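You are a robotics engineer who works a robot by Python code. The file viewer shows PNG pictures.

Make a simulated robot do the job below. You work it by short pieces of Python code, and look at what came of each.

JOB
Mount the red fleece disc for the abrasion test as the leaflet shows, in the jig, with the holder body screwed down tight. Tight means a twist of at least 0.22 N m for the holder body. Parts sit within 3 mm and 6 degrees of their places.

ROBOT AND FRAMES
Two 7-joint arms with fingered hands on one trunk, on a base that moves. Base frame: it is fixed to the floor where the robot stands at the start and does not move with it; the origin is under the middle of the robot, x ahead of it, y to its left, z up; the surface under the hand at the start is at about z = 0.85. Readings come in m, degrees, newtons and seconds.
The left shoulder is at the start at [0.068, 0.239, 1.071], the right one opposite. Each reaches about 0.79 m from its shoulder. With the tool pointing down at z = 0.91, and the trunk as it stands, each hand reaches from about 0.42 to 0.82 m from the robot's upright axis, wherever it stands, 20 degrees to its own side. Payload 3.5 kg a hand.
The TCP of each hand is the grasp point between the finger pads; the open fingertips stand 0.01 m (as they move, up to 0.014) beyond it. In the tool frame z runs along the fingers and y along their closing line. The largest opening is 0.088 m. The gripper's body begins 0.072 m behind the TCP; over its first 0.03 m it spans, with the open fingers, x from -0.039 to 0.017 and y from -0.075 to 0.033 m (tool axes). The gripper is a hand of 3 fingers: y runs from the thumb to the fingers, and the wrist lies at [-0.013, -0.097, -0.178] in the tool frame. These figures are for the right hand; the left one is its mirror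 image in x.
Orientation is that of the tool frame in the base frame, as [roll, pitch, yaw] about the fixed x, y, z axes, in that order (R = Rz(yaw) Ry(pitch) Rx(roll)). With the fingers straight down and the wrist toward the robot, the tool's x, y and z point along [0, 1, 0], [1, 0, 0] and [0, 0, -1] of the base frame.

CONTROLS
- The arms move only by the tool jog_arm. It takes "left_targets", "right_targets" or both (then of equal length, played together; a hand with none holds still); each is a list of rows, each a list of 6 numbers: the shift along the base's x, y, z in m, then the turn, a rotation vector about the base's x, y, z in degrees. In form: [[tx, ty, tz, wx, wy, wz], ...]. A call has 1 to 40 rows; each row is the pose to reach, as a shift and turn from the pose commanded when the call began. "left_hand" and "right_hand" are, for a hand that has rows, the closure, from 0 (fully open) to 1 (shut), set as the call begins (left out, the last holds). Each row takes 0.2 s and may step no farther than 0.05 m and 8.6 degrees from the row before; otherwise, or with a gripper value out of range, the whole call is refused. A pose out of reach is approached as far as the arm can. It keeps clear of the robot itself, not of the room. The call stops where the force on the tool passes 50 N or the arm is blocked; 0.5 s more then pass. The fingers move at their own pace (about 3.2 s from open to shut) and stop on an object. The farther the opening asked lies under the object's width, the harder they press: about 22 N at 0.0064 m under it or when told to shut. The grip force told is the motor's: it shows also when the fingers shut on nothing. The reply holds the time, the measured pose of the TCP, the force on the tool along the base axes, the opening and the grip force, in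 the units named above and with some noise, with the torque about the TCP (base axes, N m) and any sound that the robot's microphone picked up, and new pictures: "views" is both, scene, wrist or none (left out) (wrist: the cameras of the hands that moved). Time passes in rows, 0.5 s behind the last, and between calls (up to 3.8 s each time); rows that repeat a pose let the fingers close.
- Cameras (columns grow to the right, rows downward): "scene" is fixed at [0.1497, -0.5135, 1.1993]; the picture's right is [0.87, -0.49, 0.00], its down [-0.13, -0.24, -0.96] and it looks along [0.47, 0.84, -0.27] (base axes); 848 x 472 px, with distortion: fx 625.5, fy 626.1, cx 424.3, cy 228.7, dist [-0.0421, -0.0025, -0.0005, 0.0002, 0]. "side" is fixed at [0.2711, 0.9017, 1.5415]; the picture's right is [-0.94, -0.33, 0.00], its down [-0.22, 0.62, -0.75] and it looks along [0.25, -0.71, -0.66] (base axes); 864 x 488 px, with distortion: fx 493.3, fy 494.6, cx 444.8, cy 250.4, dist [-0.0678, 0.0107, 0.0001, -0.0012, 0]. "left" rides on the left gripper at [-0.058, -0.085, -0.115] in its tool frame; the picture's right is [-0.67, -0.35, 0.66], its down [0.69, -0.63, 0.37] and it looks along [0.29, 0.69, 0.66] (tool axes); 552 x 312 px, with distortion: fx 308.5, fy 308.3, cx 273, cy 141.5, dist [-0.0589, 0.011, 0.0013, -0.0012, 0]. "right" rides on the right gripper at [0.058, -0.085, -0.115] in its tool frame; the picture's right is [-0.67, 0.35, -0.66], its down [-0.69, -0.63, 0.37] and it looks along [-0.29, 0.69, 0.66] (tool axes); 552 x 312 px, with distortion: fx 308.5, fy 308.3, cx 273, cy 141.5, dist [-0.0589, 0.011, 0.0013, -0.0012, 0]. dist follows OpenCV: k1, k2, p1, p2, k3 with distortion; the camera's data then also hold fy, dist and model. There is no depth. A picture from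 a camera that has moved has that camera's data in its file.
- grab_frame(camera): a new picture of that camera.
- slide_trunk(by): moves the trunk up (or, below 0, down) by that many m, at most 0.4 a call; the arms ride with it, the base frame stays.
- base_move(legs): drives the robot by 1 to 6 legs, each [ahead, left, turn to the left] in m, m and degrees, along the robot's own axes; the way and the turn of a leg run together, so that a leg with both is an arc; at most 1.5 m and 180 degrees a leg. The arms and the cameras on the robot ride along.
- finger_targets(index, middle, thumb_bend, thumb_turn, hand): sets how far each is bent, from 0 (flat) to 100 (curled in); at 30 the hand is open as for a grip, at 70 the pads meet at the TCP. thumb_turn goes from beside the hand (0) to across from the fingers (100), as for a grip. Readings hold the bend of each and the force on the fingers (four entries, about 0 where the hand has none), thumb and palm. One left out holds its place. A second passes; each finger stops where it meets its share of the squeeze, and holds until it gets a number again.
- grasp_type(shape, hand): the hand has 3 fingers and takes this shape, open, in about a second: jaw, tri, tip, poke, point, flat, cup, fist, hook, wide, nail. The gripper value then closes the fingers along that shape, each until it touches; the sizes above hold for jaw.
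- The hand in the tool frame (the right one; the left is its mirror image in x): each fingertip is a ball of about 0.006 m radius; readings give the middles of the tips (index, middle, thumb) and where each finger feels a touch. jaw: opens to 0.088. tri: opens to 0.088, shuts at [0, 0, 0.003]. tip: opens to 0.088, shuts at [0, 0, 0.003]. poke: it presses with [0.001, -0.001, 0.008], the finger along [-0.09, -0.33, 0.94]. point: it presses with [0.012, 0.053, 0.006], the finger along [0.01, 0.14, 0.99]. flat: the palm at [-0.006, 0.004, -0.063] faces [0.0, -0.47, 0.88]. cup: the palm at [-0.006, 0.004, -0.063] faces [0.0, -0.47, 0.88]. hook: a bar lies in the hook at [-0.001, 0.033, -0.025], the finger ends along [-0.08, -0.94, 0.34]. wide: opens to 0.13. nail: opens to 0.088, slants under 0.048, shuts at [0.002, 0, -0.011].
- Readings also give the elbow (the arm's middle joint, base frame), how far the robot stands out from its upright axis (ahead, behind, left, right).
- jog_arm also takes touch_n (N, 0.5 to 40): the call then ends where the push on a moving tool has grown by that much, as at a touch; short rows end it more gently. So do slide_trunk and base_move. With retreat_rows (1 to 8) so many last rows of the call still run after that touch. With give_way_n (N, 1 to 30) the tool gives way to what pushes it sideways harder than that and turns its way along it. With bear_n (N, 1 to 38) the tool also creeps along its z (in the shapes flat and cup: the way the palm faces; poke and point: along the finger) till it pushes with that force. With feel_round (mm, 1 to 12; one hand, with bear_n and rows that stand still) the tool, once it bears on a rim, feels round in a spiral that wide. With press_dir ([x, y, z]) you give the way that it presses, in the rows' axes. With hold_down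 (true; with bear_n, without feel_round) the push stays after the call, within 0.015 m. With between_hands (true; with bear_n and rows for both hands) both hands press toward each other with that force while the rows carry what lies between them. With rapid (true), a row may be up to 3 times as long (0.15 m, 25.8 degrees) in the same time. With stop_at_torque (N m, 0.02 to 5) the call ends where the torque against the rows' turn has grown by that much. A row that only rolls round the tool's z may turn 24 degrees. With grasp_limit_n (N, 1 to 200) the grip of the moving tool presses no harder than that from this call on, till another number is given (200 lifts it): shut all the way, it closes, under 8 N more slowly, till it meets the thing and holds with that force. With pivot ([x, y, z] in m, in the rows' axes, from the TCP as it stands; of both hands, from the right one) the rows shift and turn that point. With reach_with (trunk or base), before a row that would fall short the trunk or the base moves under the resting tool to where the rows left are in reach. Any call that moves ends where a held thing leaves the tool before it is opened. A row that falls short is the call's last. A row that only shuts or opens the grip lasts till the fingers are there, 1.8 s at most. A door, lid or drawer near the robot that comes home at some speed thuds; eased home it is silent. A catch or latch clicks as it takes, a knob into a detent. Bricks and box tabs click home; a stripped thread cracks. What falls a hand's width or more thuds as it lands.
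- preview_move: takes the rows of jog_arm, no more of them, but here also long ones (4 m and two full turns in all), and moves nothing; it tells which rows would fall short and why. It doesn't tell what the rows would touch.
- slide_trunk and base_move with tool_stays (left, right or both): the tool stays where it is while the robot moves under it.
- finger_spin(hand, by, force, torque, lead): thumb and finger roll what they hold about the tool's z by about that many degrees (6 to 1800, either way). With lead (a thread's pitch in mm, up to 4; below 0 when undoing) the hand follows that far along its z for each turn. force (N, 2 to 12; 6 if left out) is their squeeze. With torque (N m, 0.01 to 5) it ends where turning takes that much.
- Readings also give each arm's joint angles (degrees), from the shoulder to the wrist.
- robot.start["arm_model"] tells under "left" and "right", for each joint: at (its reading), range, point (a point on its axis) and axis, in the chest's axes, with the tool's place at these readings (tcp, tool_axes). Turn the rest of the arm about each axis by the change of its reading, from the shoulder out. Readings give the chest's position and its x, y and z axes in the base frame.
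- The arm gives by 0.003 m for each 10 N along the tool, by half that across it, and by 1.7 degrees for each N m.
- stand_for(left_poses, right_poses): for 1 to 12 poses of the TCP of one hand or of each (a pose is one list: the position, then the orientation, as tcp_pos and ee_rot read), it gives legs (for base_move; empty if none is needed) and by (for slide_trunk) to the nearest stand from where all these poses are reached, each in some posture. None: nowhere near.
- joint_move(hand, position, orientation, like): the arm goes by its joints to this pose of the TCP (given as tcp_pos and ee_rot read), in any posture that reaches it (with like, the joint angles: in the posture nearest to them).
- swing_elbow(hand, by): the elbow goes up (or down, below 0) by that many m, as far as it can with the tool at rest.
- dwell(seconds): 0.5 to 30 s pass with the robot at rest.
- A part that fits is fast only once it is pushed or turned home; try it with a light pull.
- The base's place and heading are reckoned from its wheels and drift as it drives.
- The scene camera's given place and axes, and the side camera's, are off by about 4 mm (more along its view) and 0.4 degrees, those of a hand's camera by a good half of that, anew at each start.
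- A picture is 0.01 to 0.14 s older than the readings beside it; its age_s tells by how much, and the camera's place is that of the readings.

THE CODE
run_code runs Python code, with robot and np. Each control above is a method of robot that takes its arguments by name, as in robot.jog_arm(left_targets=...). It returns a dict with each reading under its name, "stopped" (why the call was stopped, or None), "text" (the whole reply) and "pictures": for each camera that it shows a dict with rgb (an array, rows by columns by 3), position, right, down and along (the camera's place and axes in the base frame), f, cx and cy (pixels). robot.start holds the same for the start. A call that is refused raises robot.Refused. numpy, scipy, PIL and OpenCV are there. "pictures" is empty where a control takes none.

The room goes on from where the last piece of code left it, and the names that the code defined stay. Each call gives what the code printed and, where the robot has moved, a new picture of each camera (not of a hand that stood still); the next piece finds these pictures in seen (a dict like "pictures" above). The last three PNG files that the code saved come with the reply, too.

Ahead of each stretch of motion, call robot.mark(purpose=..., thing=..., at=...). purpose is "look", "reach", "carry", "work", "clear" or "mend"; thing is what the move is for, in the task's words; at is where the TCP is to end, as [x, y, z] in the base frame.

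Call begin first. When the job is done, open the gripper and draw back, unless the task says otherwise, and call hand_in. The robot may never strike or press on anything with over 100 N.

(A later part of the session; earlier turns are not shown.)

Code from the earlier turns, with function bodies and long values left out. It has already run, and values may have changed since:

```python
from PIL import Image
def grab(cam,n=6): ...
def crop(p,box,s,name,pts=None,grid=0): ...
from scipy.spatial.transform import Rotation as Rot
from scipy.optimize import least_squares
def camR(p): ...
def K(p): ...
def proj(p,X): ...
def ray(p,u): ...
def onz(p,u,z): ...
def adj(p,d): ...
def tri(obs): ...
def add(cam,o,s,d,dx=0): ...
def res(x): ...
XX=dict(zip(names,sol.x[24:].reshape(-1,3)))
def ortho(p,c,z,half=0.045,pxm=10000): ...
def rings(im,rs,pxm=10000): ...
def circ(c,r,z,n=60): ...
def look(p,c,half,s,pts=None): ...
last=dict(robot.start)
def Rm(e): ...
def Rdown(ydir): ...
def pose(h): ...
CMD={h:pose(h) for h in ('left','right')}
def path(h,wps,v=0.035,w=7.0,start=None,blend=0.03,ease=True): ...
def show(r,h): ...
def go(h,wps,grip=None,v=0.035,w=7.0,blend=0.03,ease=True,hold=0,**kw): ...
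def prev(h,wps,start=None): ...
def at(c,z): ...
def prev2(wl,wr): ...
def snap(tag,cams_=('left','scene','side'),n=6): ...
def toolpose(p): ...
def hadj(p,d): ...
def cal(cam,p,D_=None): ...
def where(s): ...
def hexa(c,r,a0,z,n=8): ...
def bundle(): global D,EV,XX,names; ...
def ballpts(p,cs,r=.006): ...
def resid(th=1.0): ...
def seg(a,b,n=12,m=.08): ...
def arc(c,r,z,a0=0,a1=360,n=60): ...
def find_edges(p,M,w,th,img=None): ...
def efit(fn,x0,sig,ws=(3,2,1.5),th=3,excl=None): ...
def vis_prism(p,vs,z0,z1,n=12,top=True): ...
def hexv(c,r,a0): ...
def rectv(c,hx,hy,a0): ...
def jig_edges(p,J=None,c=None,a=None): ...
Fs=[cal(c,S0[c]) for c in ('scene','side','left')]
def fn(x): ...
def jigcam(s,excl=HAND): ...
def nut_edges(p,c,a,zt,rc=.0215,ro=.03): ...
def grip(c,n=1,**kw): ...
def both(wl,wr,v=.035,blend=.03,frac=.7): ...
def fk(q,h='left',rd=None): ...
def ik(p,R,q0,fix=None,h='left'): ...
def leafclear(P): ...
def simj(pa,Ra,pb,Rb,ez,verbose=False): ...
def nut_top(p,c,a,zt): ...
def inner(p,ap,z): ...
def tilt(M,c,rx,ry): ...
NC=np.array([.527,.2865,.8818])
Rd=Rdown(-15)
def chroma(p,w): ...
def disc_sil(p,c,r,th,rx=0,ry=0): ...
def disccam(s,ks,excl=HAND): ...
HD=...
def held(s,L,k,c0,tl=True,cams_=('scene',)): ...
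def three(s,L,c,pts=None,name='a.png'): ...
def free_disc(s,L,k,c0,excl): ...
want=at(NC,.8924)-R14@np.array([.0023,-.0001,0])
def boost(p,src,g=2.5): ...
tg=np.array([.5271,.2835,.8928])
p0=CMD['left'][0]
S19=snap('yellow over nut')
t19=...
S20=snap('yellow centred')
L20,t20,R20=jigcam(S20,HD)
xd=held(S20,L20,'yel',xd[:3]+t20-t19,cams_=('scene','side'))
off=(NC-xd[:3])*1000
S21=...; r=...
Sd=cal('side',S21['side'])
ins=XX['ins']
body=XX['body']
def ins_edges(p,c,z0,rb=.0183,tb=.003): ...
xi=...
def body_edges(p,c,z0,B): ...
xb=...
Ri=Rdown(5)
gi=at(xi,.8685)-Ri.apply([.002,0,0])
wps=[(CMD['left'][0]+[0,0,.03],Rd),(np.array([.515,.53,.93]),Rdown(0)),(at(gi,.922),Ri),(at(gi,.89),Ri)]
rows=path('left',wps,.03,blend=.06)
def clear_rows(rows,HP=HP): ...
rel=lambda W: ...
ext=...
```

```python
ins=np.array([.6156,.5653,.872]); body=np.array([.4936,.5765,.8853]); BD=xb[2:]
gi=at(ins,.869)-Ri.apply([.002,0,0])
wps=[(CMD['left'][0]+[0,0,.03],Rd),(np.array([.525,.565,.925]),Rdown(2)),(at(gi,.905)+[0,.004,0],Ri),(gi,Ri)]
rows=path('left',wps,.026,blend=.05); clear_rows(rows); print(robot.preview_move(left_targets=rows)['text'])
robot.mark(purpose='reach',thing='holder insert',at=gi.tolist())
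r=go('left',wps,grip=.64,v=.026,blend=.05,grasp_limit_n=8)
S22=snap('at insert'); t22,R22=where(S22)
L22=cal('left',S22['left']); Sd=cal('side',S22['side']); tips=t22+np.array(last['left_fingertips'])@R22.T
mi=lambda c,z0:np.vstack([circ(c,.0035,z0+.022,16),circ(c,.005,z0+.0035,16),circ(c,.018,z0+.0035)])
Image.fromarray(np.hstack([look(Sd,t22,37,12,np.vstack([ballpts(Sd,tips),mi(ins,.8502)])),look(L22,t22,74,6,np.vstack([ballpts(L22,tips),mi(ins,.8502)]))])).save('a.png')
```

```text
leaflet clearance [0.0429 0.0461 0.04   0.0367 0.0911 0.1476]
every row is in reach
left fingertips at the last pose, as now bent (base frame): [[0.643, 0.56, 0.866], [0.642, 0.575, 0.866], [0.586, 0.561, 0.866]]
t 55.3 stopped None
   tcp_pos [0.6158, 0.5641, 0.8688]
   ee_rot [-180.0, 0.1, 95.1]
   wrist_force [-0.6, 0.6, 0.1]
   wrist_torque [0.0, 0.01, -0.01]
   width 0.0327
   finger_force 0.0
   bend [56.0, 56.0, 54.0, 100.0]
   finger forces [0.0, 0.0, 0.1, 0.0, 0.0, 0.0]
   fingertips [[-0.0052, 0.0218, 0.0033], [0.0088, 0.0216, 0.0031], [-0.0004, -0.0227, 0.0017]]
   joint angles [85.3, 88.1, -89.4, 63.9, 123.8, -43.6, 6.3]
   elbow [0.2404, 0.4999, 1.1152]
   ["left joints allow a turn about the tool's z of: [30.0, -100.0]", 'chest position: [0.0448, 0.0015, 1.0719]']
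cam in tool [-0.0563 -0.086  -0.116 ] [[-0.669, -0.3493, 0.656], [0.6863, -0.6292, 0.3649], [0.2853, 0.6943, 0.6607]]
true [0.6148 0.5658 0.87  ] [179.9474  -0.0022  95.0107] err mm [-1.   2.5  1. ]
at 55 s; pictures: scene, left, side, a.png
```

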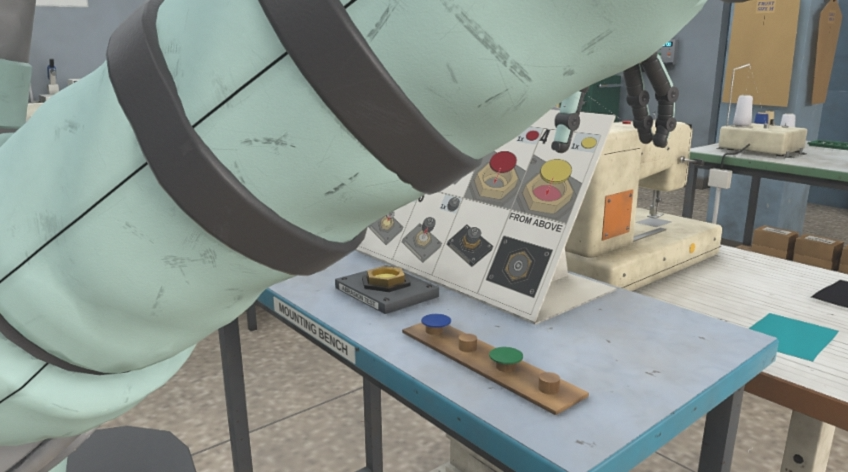

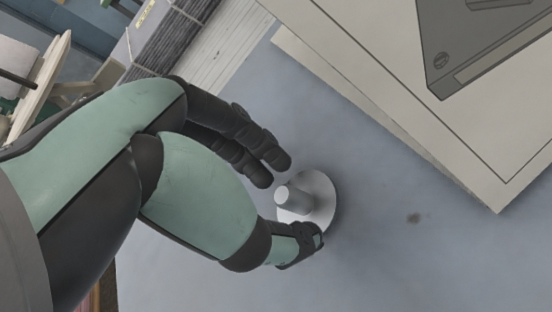

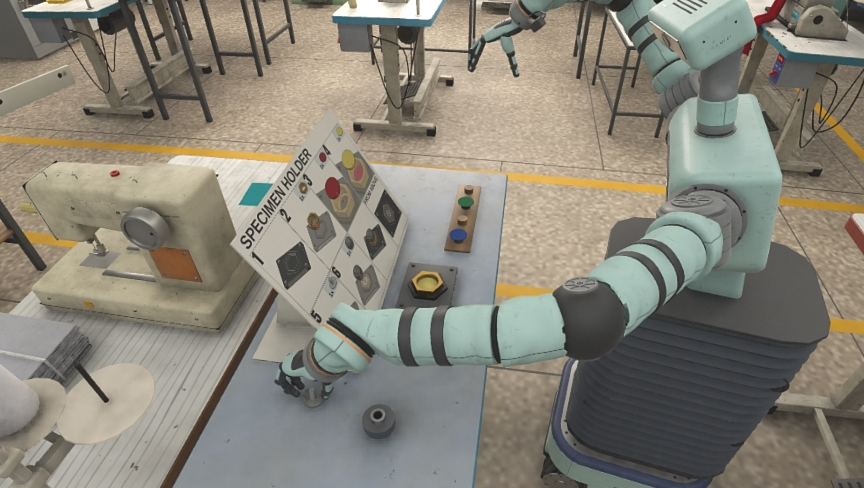

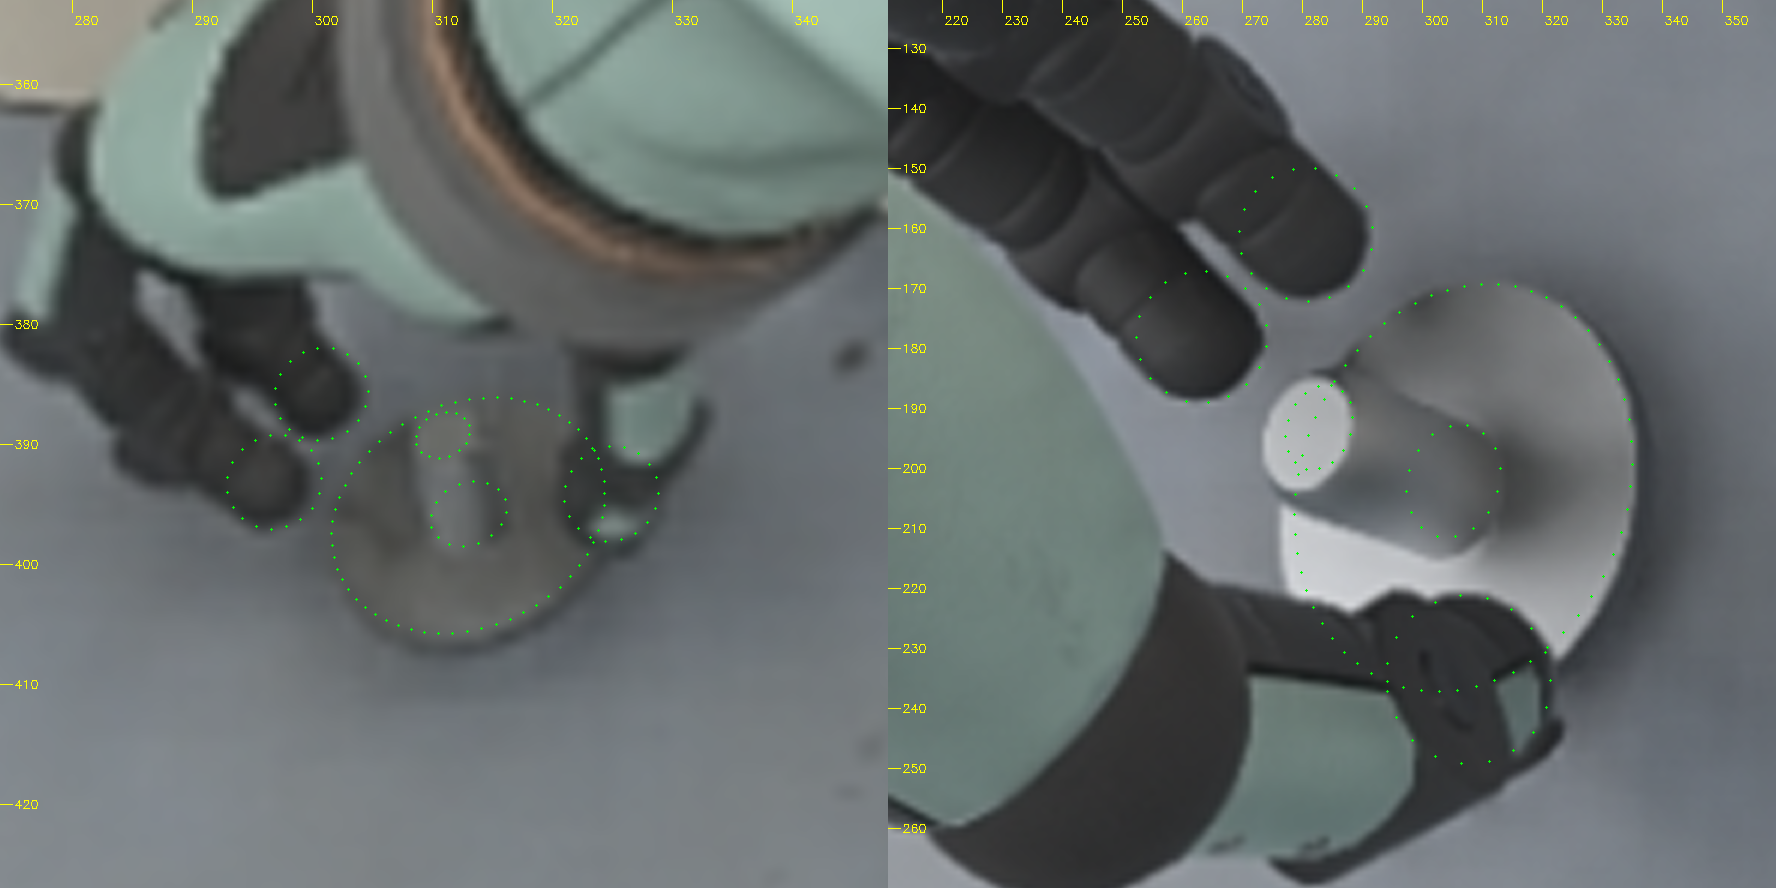

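```python
HI=[(0,60),(190,75),(245,100),(292,160),(288,172),(262,192),(258,217),(298,220),(316,222),(326,245),(285,275),(220,275),(100,312),(0,312)]
def ins_edges(p,c,z0,I,rx=0,ry=0):
    M=np.vstack([arc(c,I[0],z0+I[1],n=70),arc(c,I[2],z0+I[3],n=30)])
    return tilt(M,at(c,z0),rx,ry) if (rx or ry) else M
dz=np.r_[0,0,-.0006,0,0,0]
L22=adj(cal('left',S22['left']),dz); t22,R22=toolpose(adj(S22['left'],dz))
xi,E=efit(lambda x:[(L22,ins_edges(L22,x[:2],.8502,x[2:]))],[*ins[:2],.0186,.003,.0043,.022],[.001,.001,.0005,.0002,.0005,.001],ws=(3,2,1),excl=HI); print(xi)
IN=xi[2:]; it=R22.T@(at(xi,.8502)-t22); print(it)
dlt=R22@(it-[.002,0,.0183]); print(dlt); assert np.linalg.norm(dlt)<.004
r=go('left',[(CMD['left'][0]+dlt,Ri)],grip=1.0,ease=False,hold=6,grasp_limit_n=6)
S23=snap('insert gripped'); t23,R23=where(S23)
L23=cal('left',S23['left']); Sd=cal('side',S23['side'])
Image.fromarray(np.hstack([look(Sd,t23,37,12,mi(ins,.8502)),look(L23,t23,74,6)])).save('a.png')
```

```text
n 71 inl 71 med px 0.07 sd [0.0001 0.0001 0.0001 0.0002 0.0001 0.0002]
[0.6152 0.5661 0.019  0.003  0.0046 0.0223]
[0.0003 0.0004 0.0192]
[ 0.0005 -0.0017 -0.0009]
t 57.2 stopped None
   tcp_pos [0.6169, 0.5634, 0.8688]
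   ee_rot [-180.0, 0.1, 95.1]
   wrist_force [-0.6, 0.1, -0.2]
   wrist_torque [0.0, 0.01, -0.03]
   width 0.0025
   finger_force 5.6
   bend [69.0, 70.0, 66.0, 100.0]
   finger forces [3.3, 1.7, 0.1, 0.0, 4.5, 0.0]
   fingertips [[-0.0055, 0.0049, 0.0041], [0.0102, 0.0058, 0.0035], [-0.0005, -0.0128, 0.0031]]
   joint angles [85.3, 87.8, -89.5, 63.8, 123.5, -43.4, 6.5]
   elbow [0.2416, 0.4994, 1.1185]
   ["left joints allow a turn about the tool's z of: [30.0, -100.0]", 'chest position: [0.0446, 0.0014, 1.0719]']
cam in tool [-0.0583 -0.0858 -0.1143] [[-0.6688, -0.3483, 0.6569], [0.6863, -0.629, 0.3652], [0.286, 0.695, 0.6596]]
true [0.6164 0.5632 0.8684] [179.8783  -0.0375  95.0303] err mm [0.1 1.6 0.3]
at 57 s; pictures: scene, left, side, a.png
```

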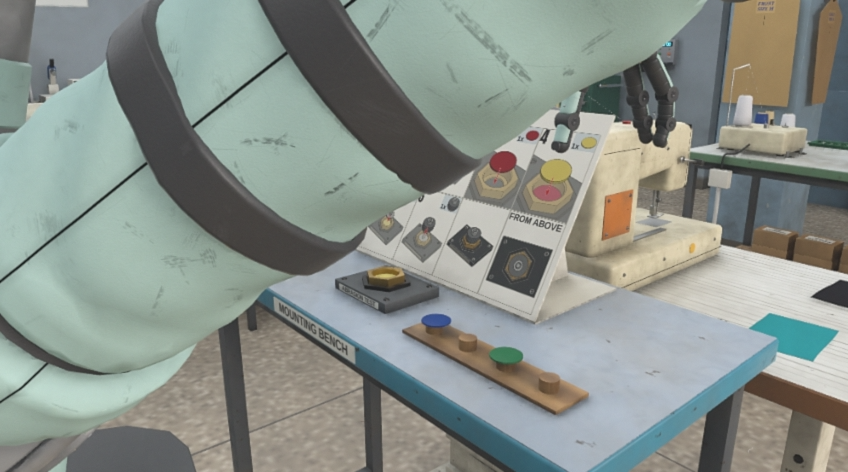

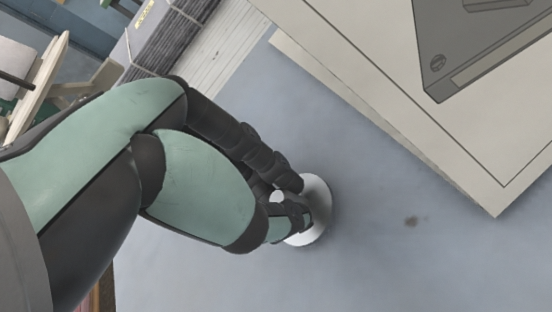

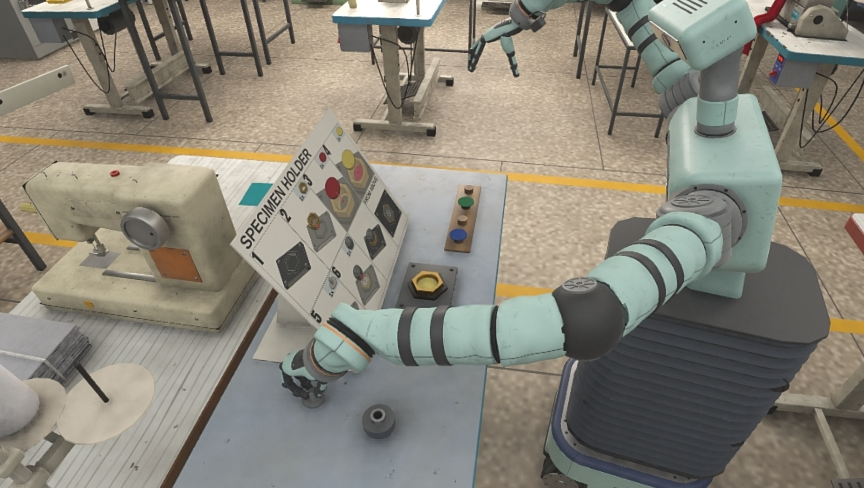

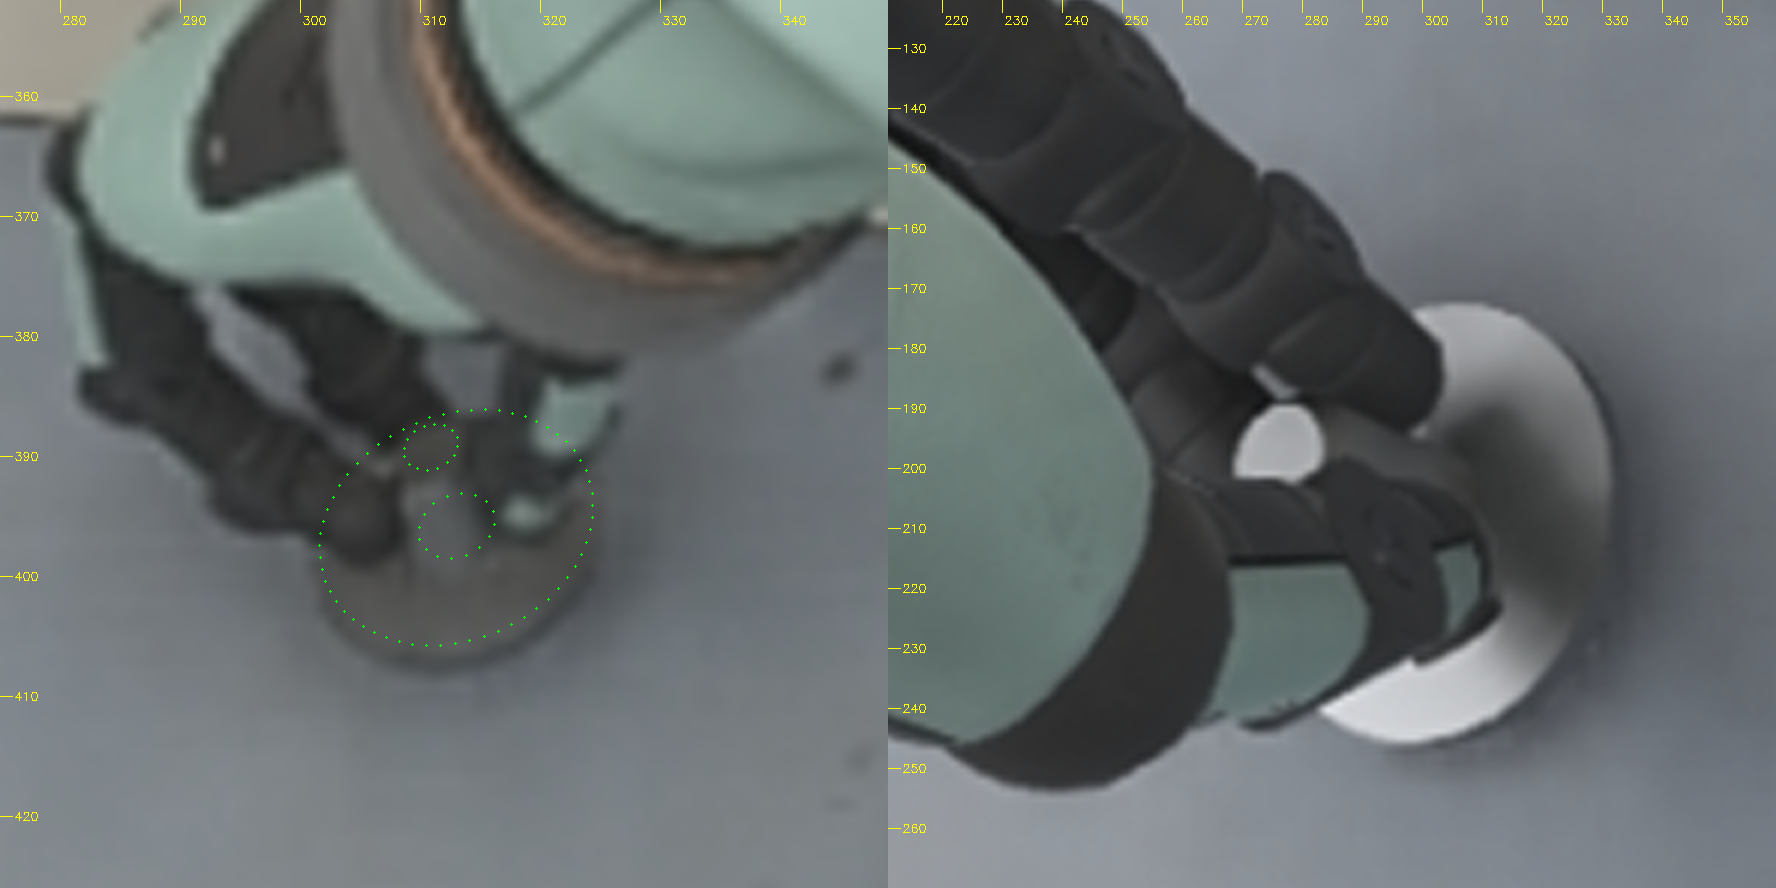

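```python
HJ=[(0,60),(190,75),(275,148),(303,180),(303,192),(284,187),(268,187),(266,201),(285,199),(308,202),(314,224),(283,240),(240,256),(100,312),(0,312)]
def held_ins(L,c0,extra=()):
    x,E=efit(lambda x:[(p,ins_edges(p,x[:2],x[2],IN,x[3],x[4])) for p in (L,)+tuple(extra)],[*c0,1e-3,1e-3],[.0015,.0015,.0005,3,3],ws=(4,2,1.2),excl=HJ); print('insert',x); return x
x=held_ins(L23,[.6152,.5661,.8502]); it=R23.T@(x[:3]-t23); print(it)
tg=at(NC,.904)-Rd.apply([it[0],it[1],0])+[.0007,-.0008,0]; p0=CMD['left'][0]
wps=[(p0+[0,.004,.045],Ri),(np.array([.525,.565,.925]),Rdown(2)),(at(tg,.92),Rd),(tg,Rd)]
rows=path('left',wps,.022,blend=.05); clear_rows(rows); pr=robot.preview_move(left_targets=rows); assert 'every row' in pr['text']
robot.mark(purpose='carry',thing='holder insert',at=at(tg,.891).tolist())
r=go('left',wps,v=.022,blend=.05)
S24=snap('insert over nut'); where(S24)
if not r['stopped']:
    L24,t24,R24=jigcam(S24,HJ)
    x=held_ins(L24,t24+R24@it); x=held_ins(L24,x[:3],[cal(c,S24[c]) for c in ('scene','side')]); print('off',(NC-x[:3])*1000,R24.T@(x[:3]-t24))
    three(S24,L24,x[:3],np.vstack([ins_edges(L24,x[:2],x[2],IN,x[3],x[4])[::2,:3],nut_top(L24,NC[:2],11.2,NC[2])[::2,:3]]))
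```

```text
n 52 inl 52 med px 0.12 sd [0.0002 0.0002 0.0003 0.6348 0.7162]
insert [ 0.6154  0.566   0.8507  0.1339 -0.0055]
[ 0.0029 -0.0008  0.0177]
leaflet clearance [0.0426 0.0457 0.0385 0.0349 0.0954 0.1508]
t 61.8 stopped None
   tcp_pos [0.5286, 0.2822, 0.904]
   ee_rot [-180.0, 0.1, 75.3]
   wrist_force [0.0, -0.2, -0.6]
   wrist_torque [0.01, 0.0, 0.03]
   width 0.0042
   finger_force 6.0
   bend [70.0, 70.0, 65.0, 100.0]
   finger forces [3.8, 2.6, 0.0, 0.0, 5.1, 0.1]
   fingertips [[-0.0053, 0.0053, 0.003], [0.0092, 0.0061, 0.0028], [-0.0012, -0.0109, 0.0015]]
   joint angles [95.2, 93.2, -85.0, 120.7, 86.4, -54.6, 60.0]
   elbow [0.2253, 0.5016, 1.148]
   ["left joints allow a turn about the tool's z of: [100.0, -80.0]", 'chest position: [0.0445, 0.0011, 1.072]']
cam in tool [-0.0586 -0.0841 -0.116 ] [[-0.67, -0.3497, 0.6549], [0.6856, -0.6298, 0.3651], [0.2847, 0.6936, 0.6617]]
true [0.5293 0.2814 0.905 ] [-179.9983    0.0687   75.2299] err mm [ 1.6 -1.3  1. ]
n 156 inl 117 med px 0.18 sd [0.0002 0.0003 0.0002 0.0015 0.0015 0.0012]
cam corr [-0.5  0.8 -0.5  0.7 -0.7  1.5] tcp [0.5289 0.2824 0.9046]
n 53 inl 52 med px 0.09 sd [0.0002 0.0001 0.0003 0.4493 0.6048]
insert [ 0.5278  0.2849  0.8871 -0.5857  3.6153]
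n 181 inl 140 med px 0.25 sd [0.0002 0.0001 0.0001 0.4427 0.5582]
insert [ 0.5281  0.2849  0.8873 -0.2685  1.9046]
off [-1.0774  1.5529 -5.4751] [ 0.0022 -0.0014  0.0174]
at 62 s; pictures: scene, left, side, a.png
```

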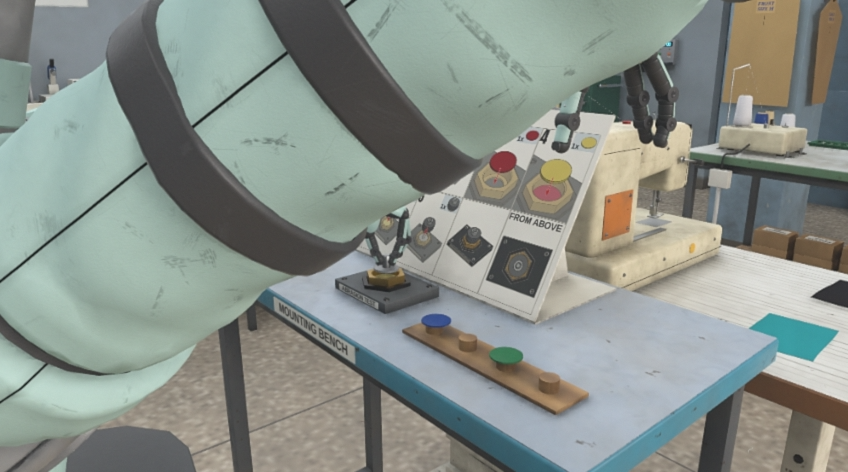

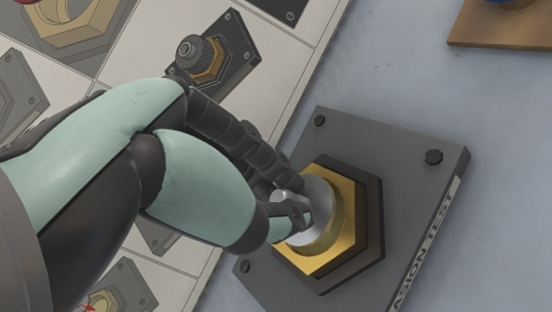

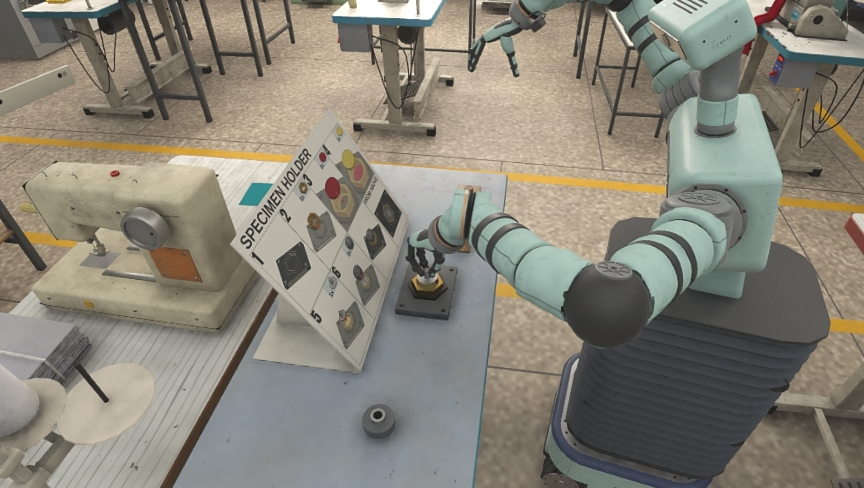

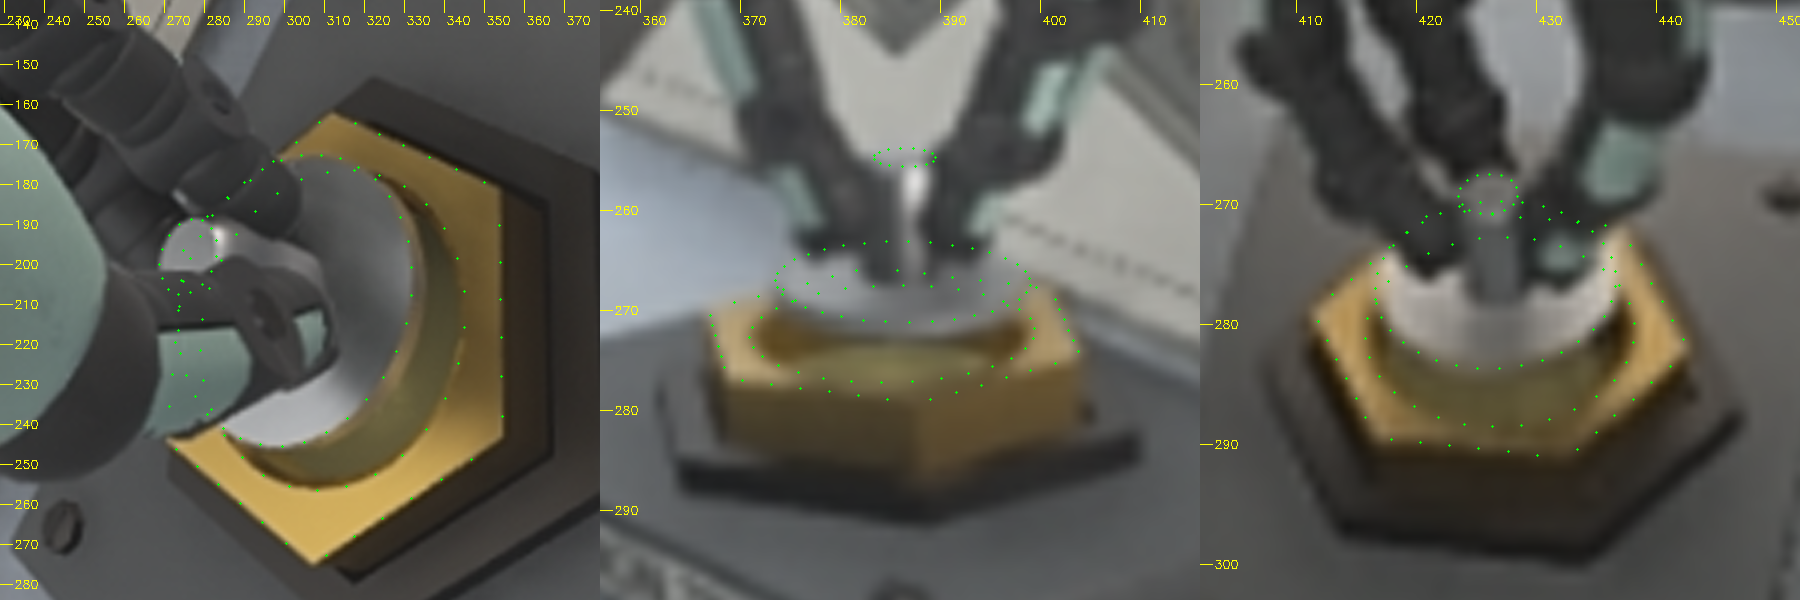

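```python
p0=CMD['left'][0]; d=np.array([-.0009,.0015,0])
r=go('left',[(p0+d+[0,0,-.002],Rd),(p0+d+[0,0,-.0148],Rd)],v=.0025,blend=.0015,touch_n=5)
S25=snap('insert in'); L25,t25,R25=jigcam(S25,HJ)
x=held_ins(L25,x[:3]+t25-t24); print('off',(NC-x[:3])*1000,R25.T@(x[:3]-t25))
three(S25,L25,x[:3],ins_edges(L25,x[:2],x[2],IN,x[3],x[4])[::2,:3])
```

```text
t 64.0 stopped stopped in row 9 (left hand): the force on the tool changed by as much as was asked; the commanded pose now lies on the row's line, as far along as the tool got
   tcp_pos [0.5264, 0.2831, 0.8944]
   ee_rot [-180.0, 0.1, 75.3]
   wrist_force [1.0, -1.7, -0.4]
   wrist_torque [0.01, -0.01, -0.02]
   width 0.0043
   finger_force 6.0
   bend [69.0, 70.0, 66.0, 100.0]
   finger forces [4.5, 3.4, 0.0, 0.0, 5.1, 0.0]
   fingertips [[-0.0045, 0.0063, 0.0048], [0.0092, 0.0061, 0.0028], [-0.0009, -0.0097, 0.0022]]
   joint angles [93.4, 93.2, -85.3, 120.9, 83.9, -53.0, 60.5]
   elbow [0.2223, 0.5035, 1.147]
   ["left joints allow a turn about the tool's z of: [110.0, -80.0]", 'chest position: [0.0447, 0.0007, 1.0721]', "stopped in row 9 (left hand): the force on the tool changed by as much as was asked; the commanded pose now lies on the row's line, as far along as the tool got"]
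cam in tool [-0.0562 -0.0851 -0.113 ] [[-0.6694, -0.3488, 0.6559], [0.686, -0.6291, 0.3656], [0.2851, 0.6947, 0.6604]]
n 153 inl 120 med px 0.21 sd [0.0002 0.0003 0.0002 0.0014 0.0015 0.0012]
cam corr [-0.2 -0.6  0.4 -0.7 -0.9  1. ] tcp [0.5269 0.2843 0.893 ]
n 45 inl 34 med px 0.26 sd [0.0003 0.0001 0.0004 0.5566 0.5454]
insert [0.5253 0.2877 0.8757 1.9153 3.5613]
off [ 1.6621 -1.2426  6.0553] [ 0.003  -0.0025  0.0173]
at 64 s; pictures: scene, left, side, a.png
```

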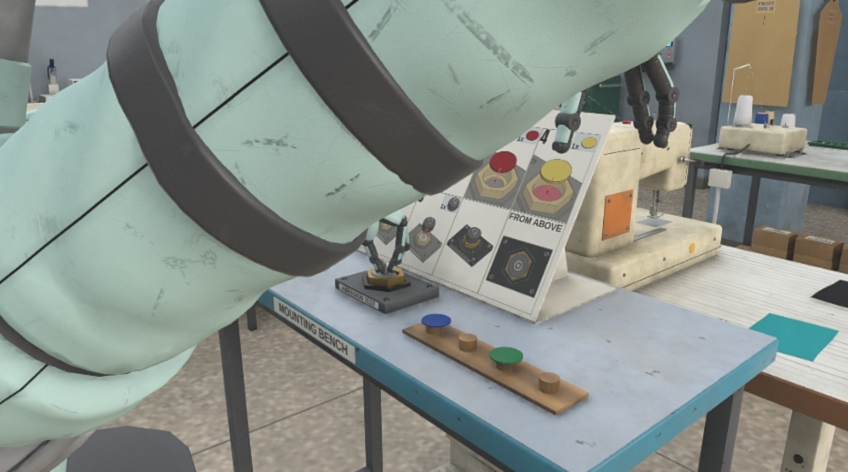

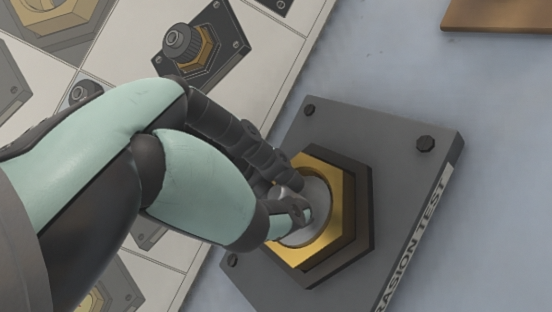

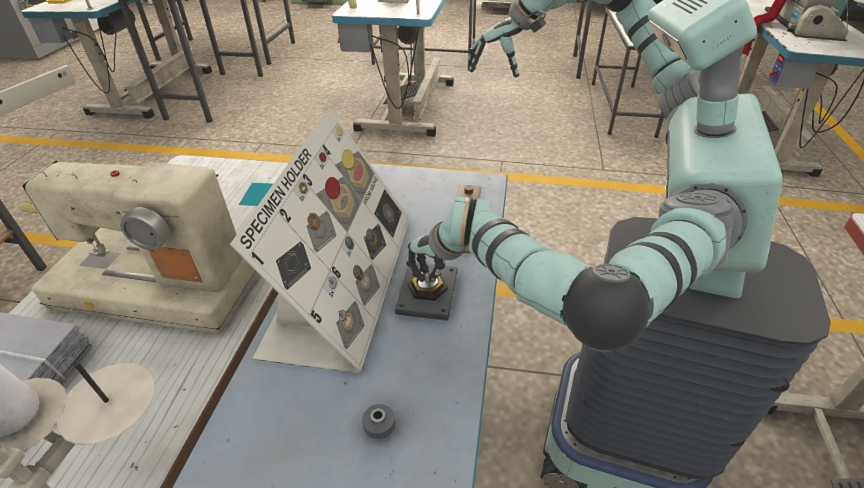

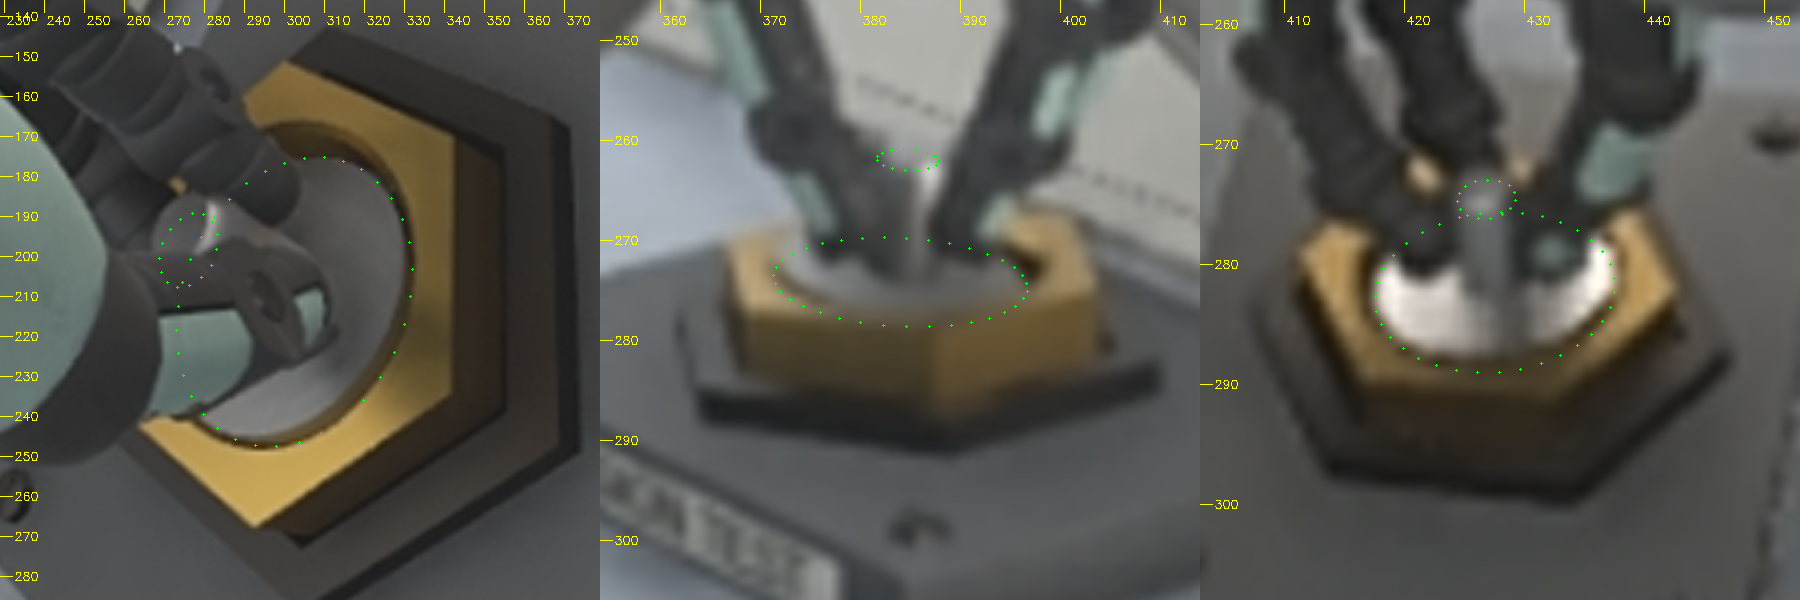

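```python
B={c:grab(c,20) for c in ('left','scene','side')}
def wi(p,src,g=1):
    q=dict(p); q['rgb']=np.clip(src['rgb']*g,0,255); return q
ps=[wi(L25,B['left'],1.8),wi(cal('scene',S25['scene']),B['scene'],1.4),wi(cal('side',S25['side']),B['side'],1.2)]
r1=np.hstack([look(p,NC,h,300/h) for p,h in zip(ps,(50,20,20))])
r2=np.hstack([look(p,NC,h,300/h,np.vstack([circ(NC,.0213,NC[2],40)])) for p,h in zip(ps,(50,20,20))])
Image.fromarray(np.vstack([r1,r2])).save('a.png')
Image.fromarray(np.hstack([crop(wi(s['left'],s['left'],1.6),(250,160,350,260),6,None) for s in (S23,S24,S25)])).save('b.png')
```

```text
at 64 s; pictures: a.png, b.png
```

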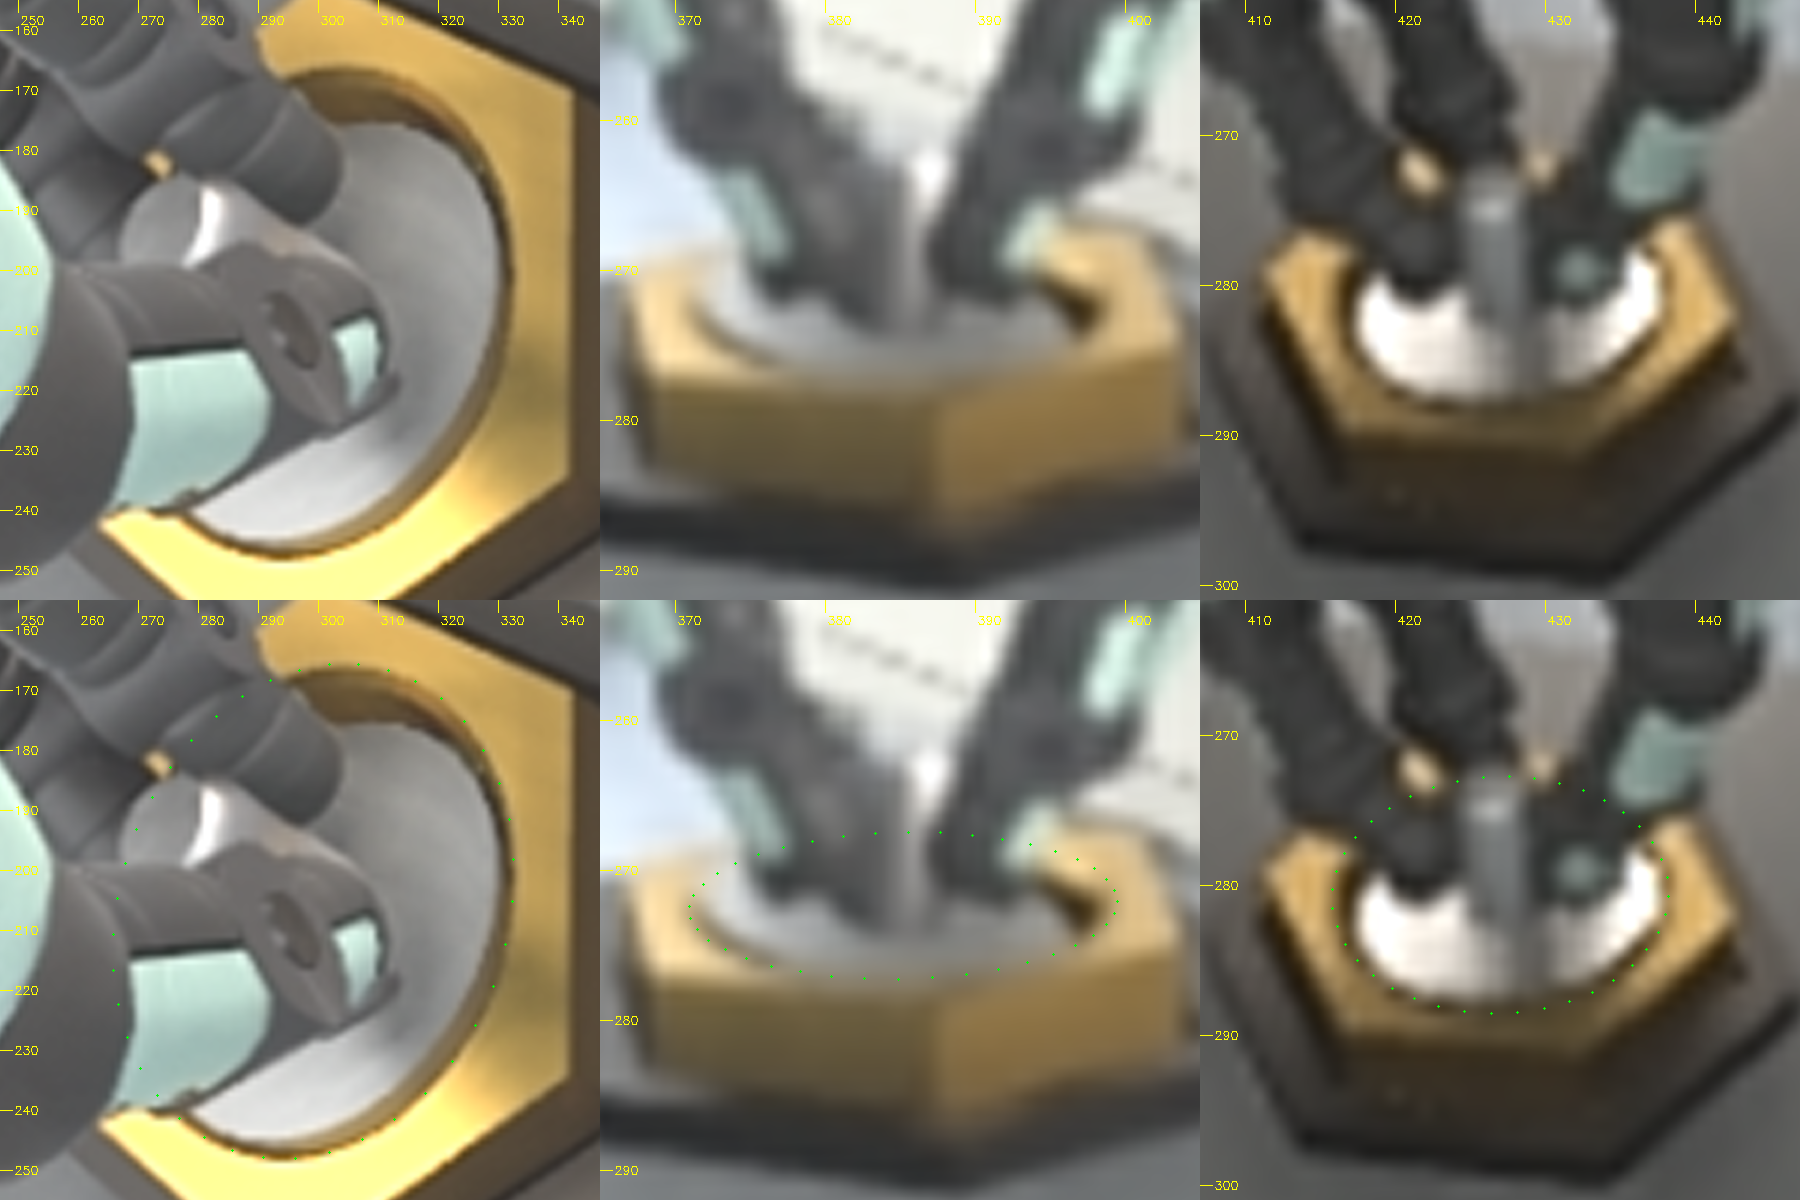

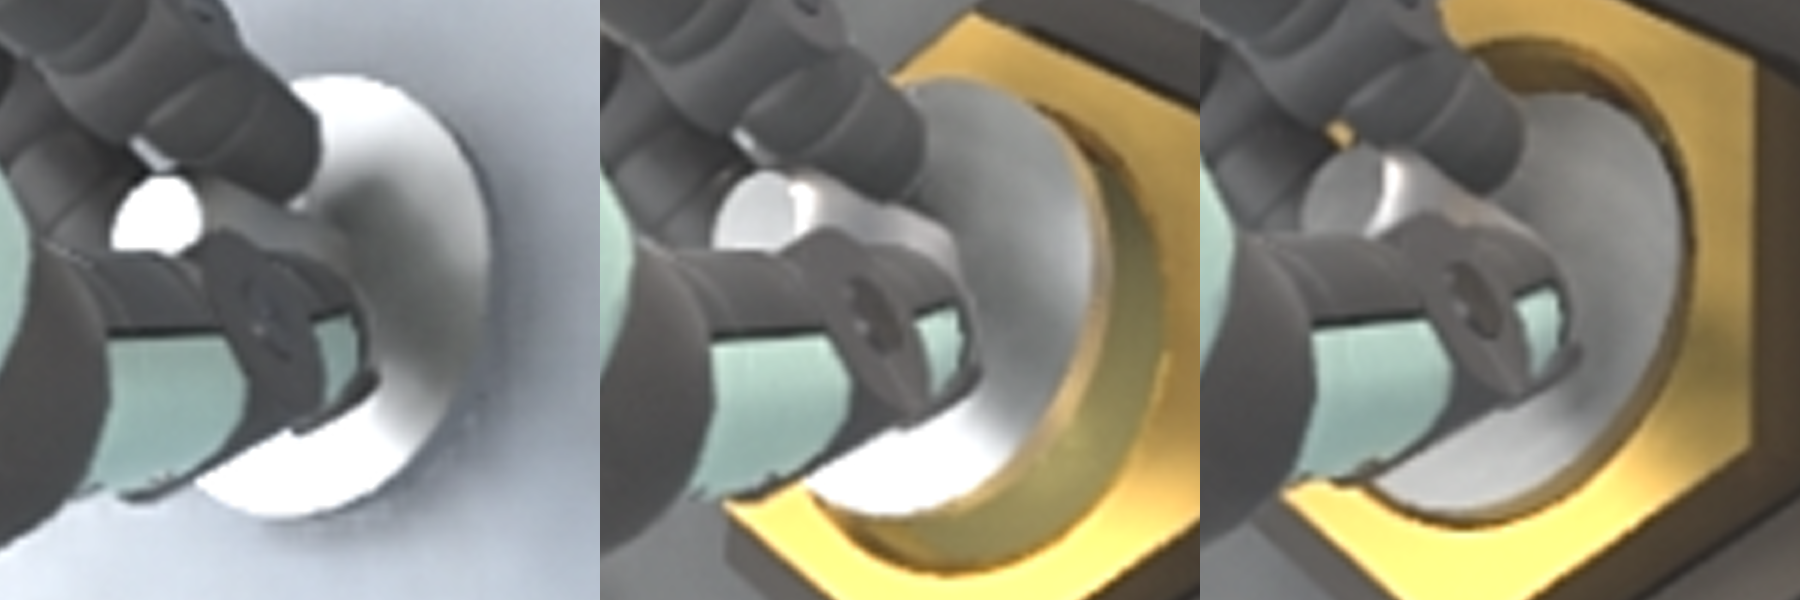

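```python
u0=proj(L25,NC)[0].round().astype(int)-50
rim=np.array([(340,128),(380,121),(420,130),(455,155),(483,200),(497,250),(497,310),(483,375),(455,435),(415,480),(370,517),(320,539),(270,543),(230,533),(200,513)])/6+u0
top=np.array([(121,250),(127,215),(145,190),(170,179),(195,188),(201,215),(190,252)])/6+u0
def rs(x):
    R=Rot.from_rotvec([x[3],x[4],0],degrees=True); n=R.apply([0,0,1]); o=[]
    for U,r_,h in ((rim,IN[0],IN[1]),(top,IN[2],IN[3])):
        c=x[:3]+n*h; d=ray(L25,U); P=L25['position']+d*(((c-L25['position'])@n)/(d@n))[:,None]; o+=list((np.linalg.norm(P-c,axis=1)-r_)/.0002)
    return np.r_[o,(x[2]-.877)/.002]
s=least_squares(rs,[.526,.287,.877,5,8],x_scale=[.001]*3+[1,1]); print(s.x,s.fun.round(1))
xs=s.x
Image.fromarray(np.hstack([look(p,NC,h,300/h,ins_edges(p,xs[:2],xs[2],IN,xs[3],xs[4])[::2,:3]) for p,h in zip(ps,(50,20,20))])).save('a.png')
cs=[L25,cal('scene',S25['scene']),cal('side',S25['side'])]
xn,E=efit(lambda x:[(p,nut_top(p,x[:2],x[2],x[3])[:72]) for p in cs],[*NC[:2],11.2,NC[2]],[.001,.001,1,.0002],excl=HJ,ws=(2,1.5,1)); print(xn)
cs=[L24,cal('scene',S24['scene']),cal('side',S24['side'])]
xn,E=efit(lambda x:[(p,nut_top(p,x[:2],x[2],x[3])[:72]) for p in cs],[*NC[:2],11.2,NC[2]],[.001,.001,1,.0002],excl=HJ,ws=(2,1.5,1)); print(xn)
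```

```text
[0.5243 0.2873 0.878  4.3801 8.9367] [-1.6 -0.4 -0.8 -1.4 -2.  -1.  -0.1  1.7  2.9  1.2  1.   0.  -1.4 -2.  -2.4 -1.6  1.5  2.4  0.6 -0.3 -1.1 -0.7  0.5]
n 166 inl 158 med px 0.11 sd [0.0001 0.0001 0.2983 0.0001]
[ 0.5268  0.2866 10.8226  0.8818]
n 162 inl 155 med px 0.09 sd [0.0001 0.0001 0.2879 0.0001]
[ 0.5269  0.2864 11.3064  0.8818]
at 64 s; pictures: a.png
```

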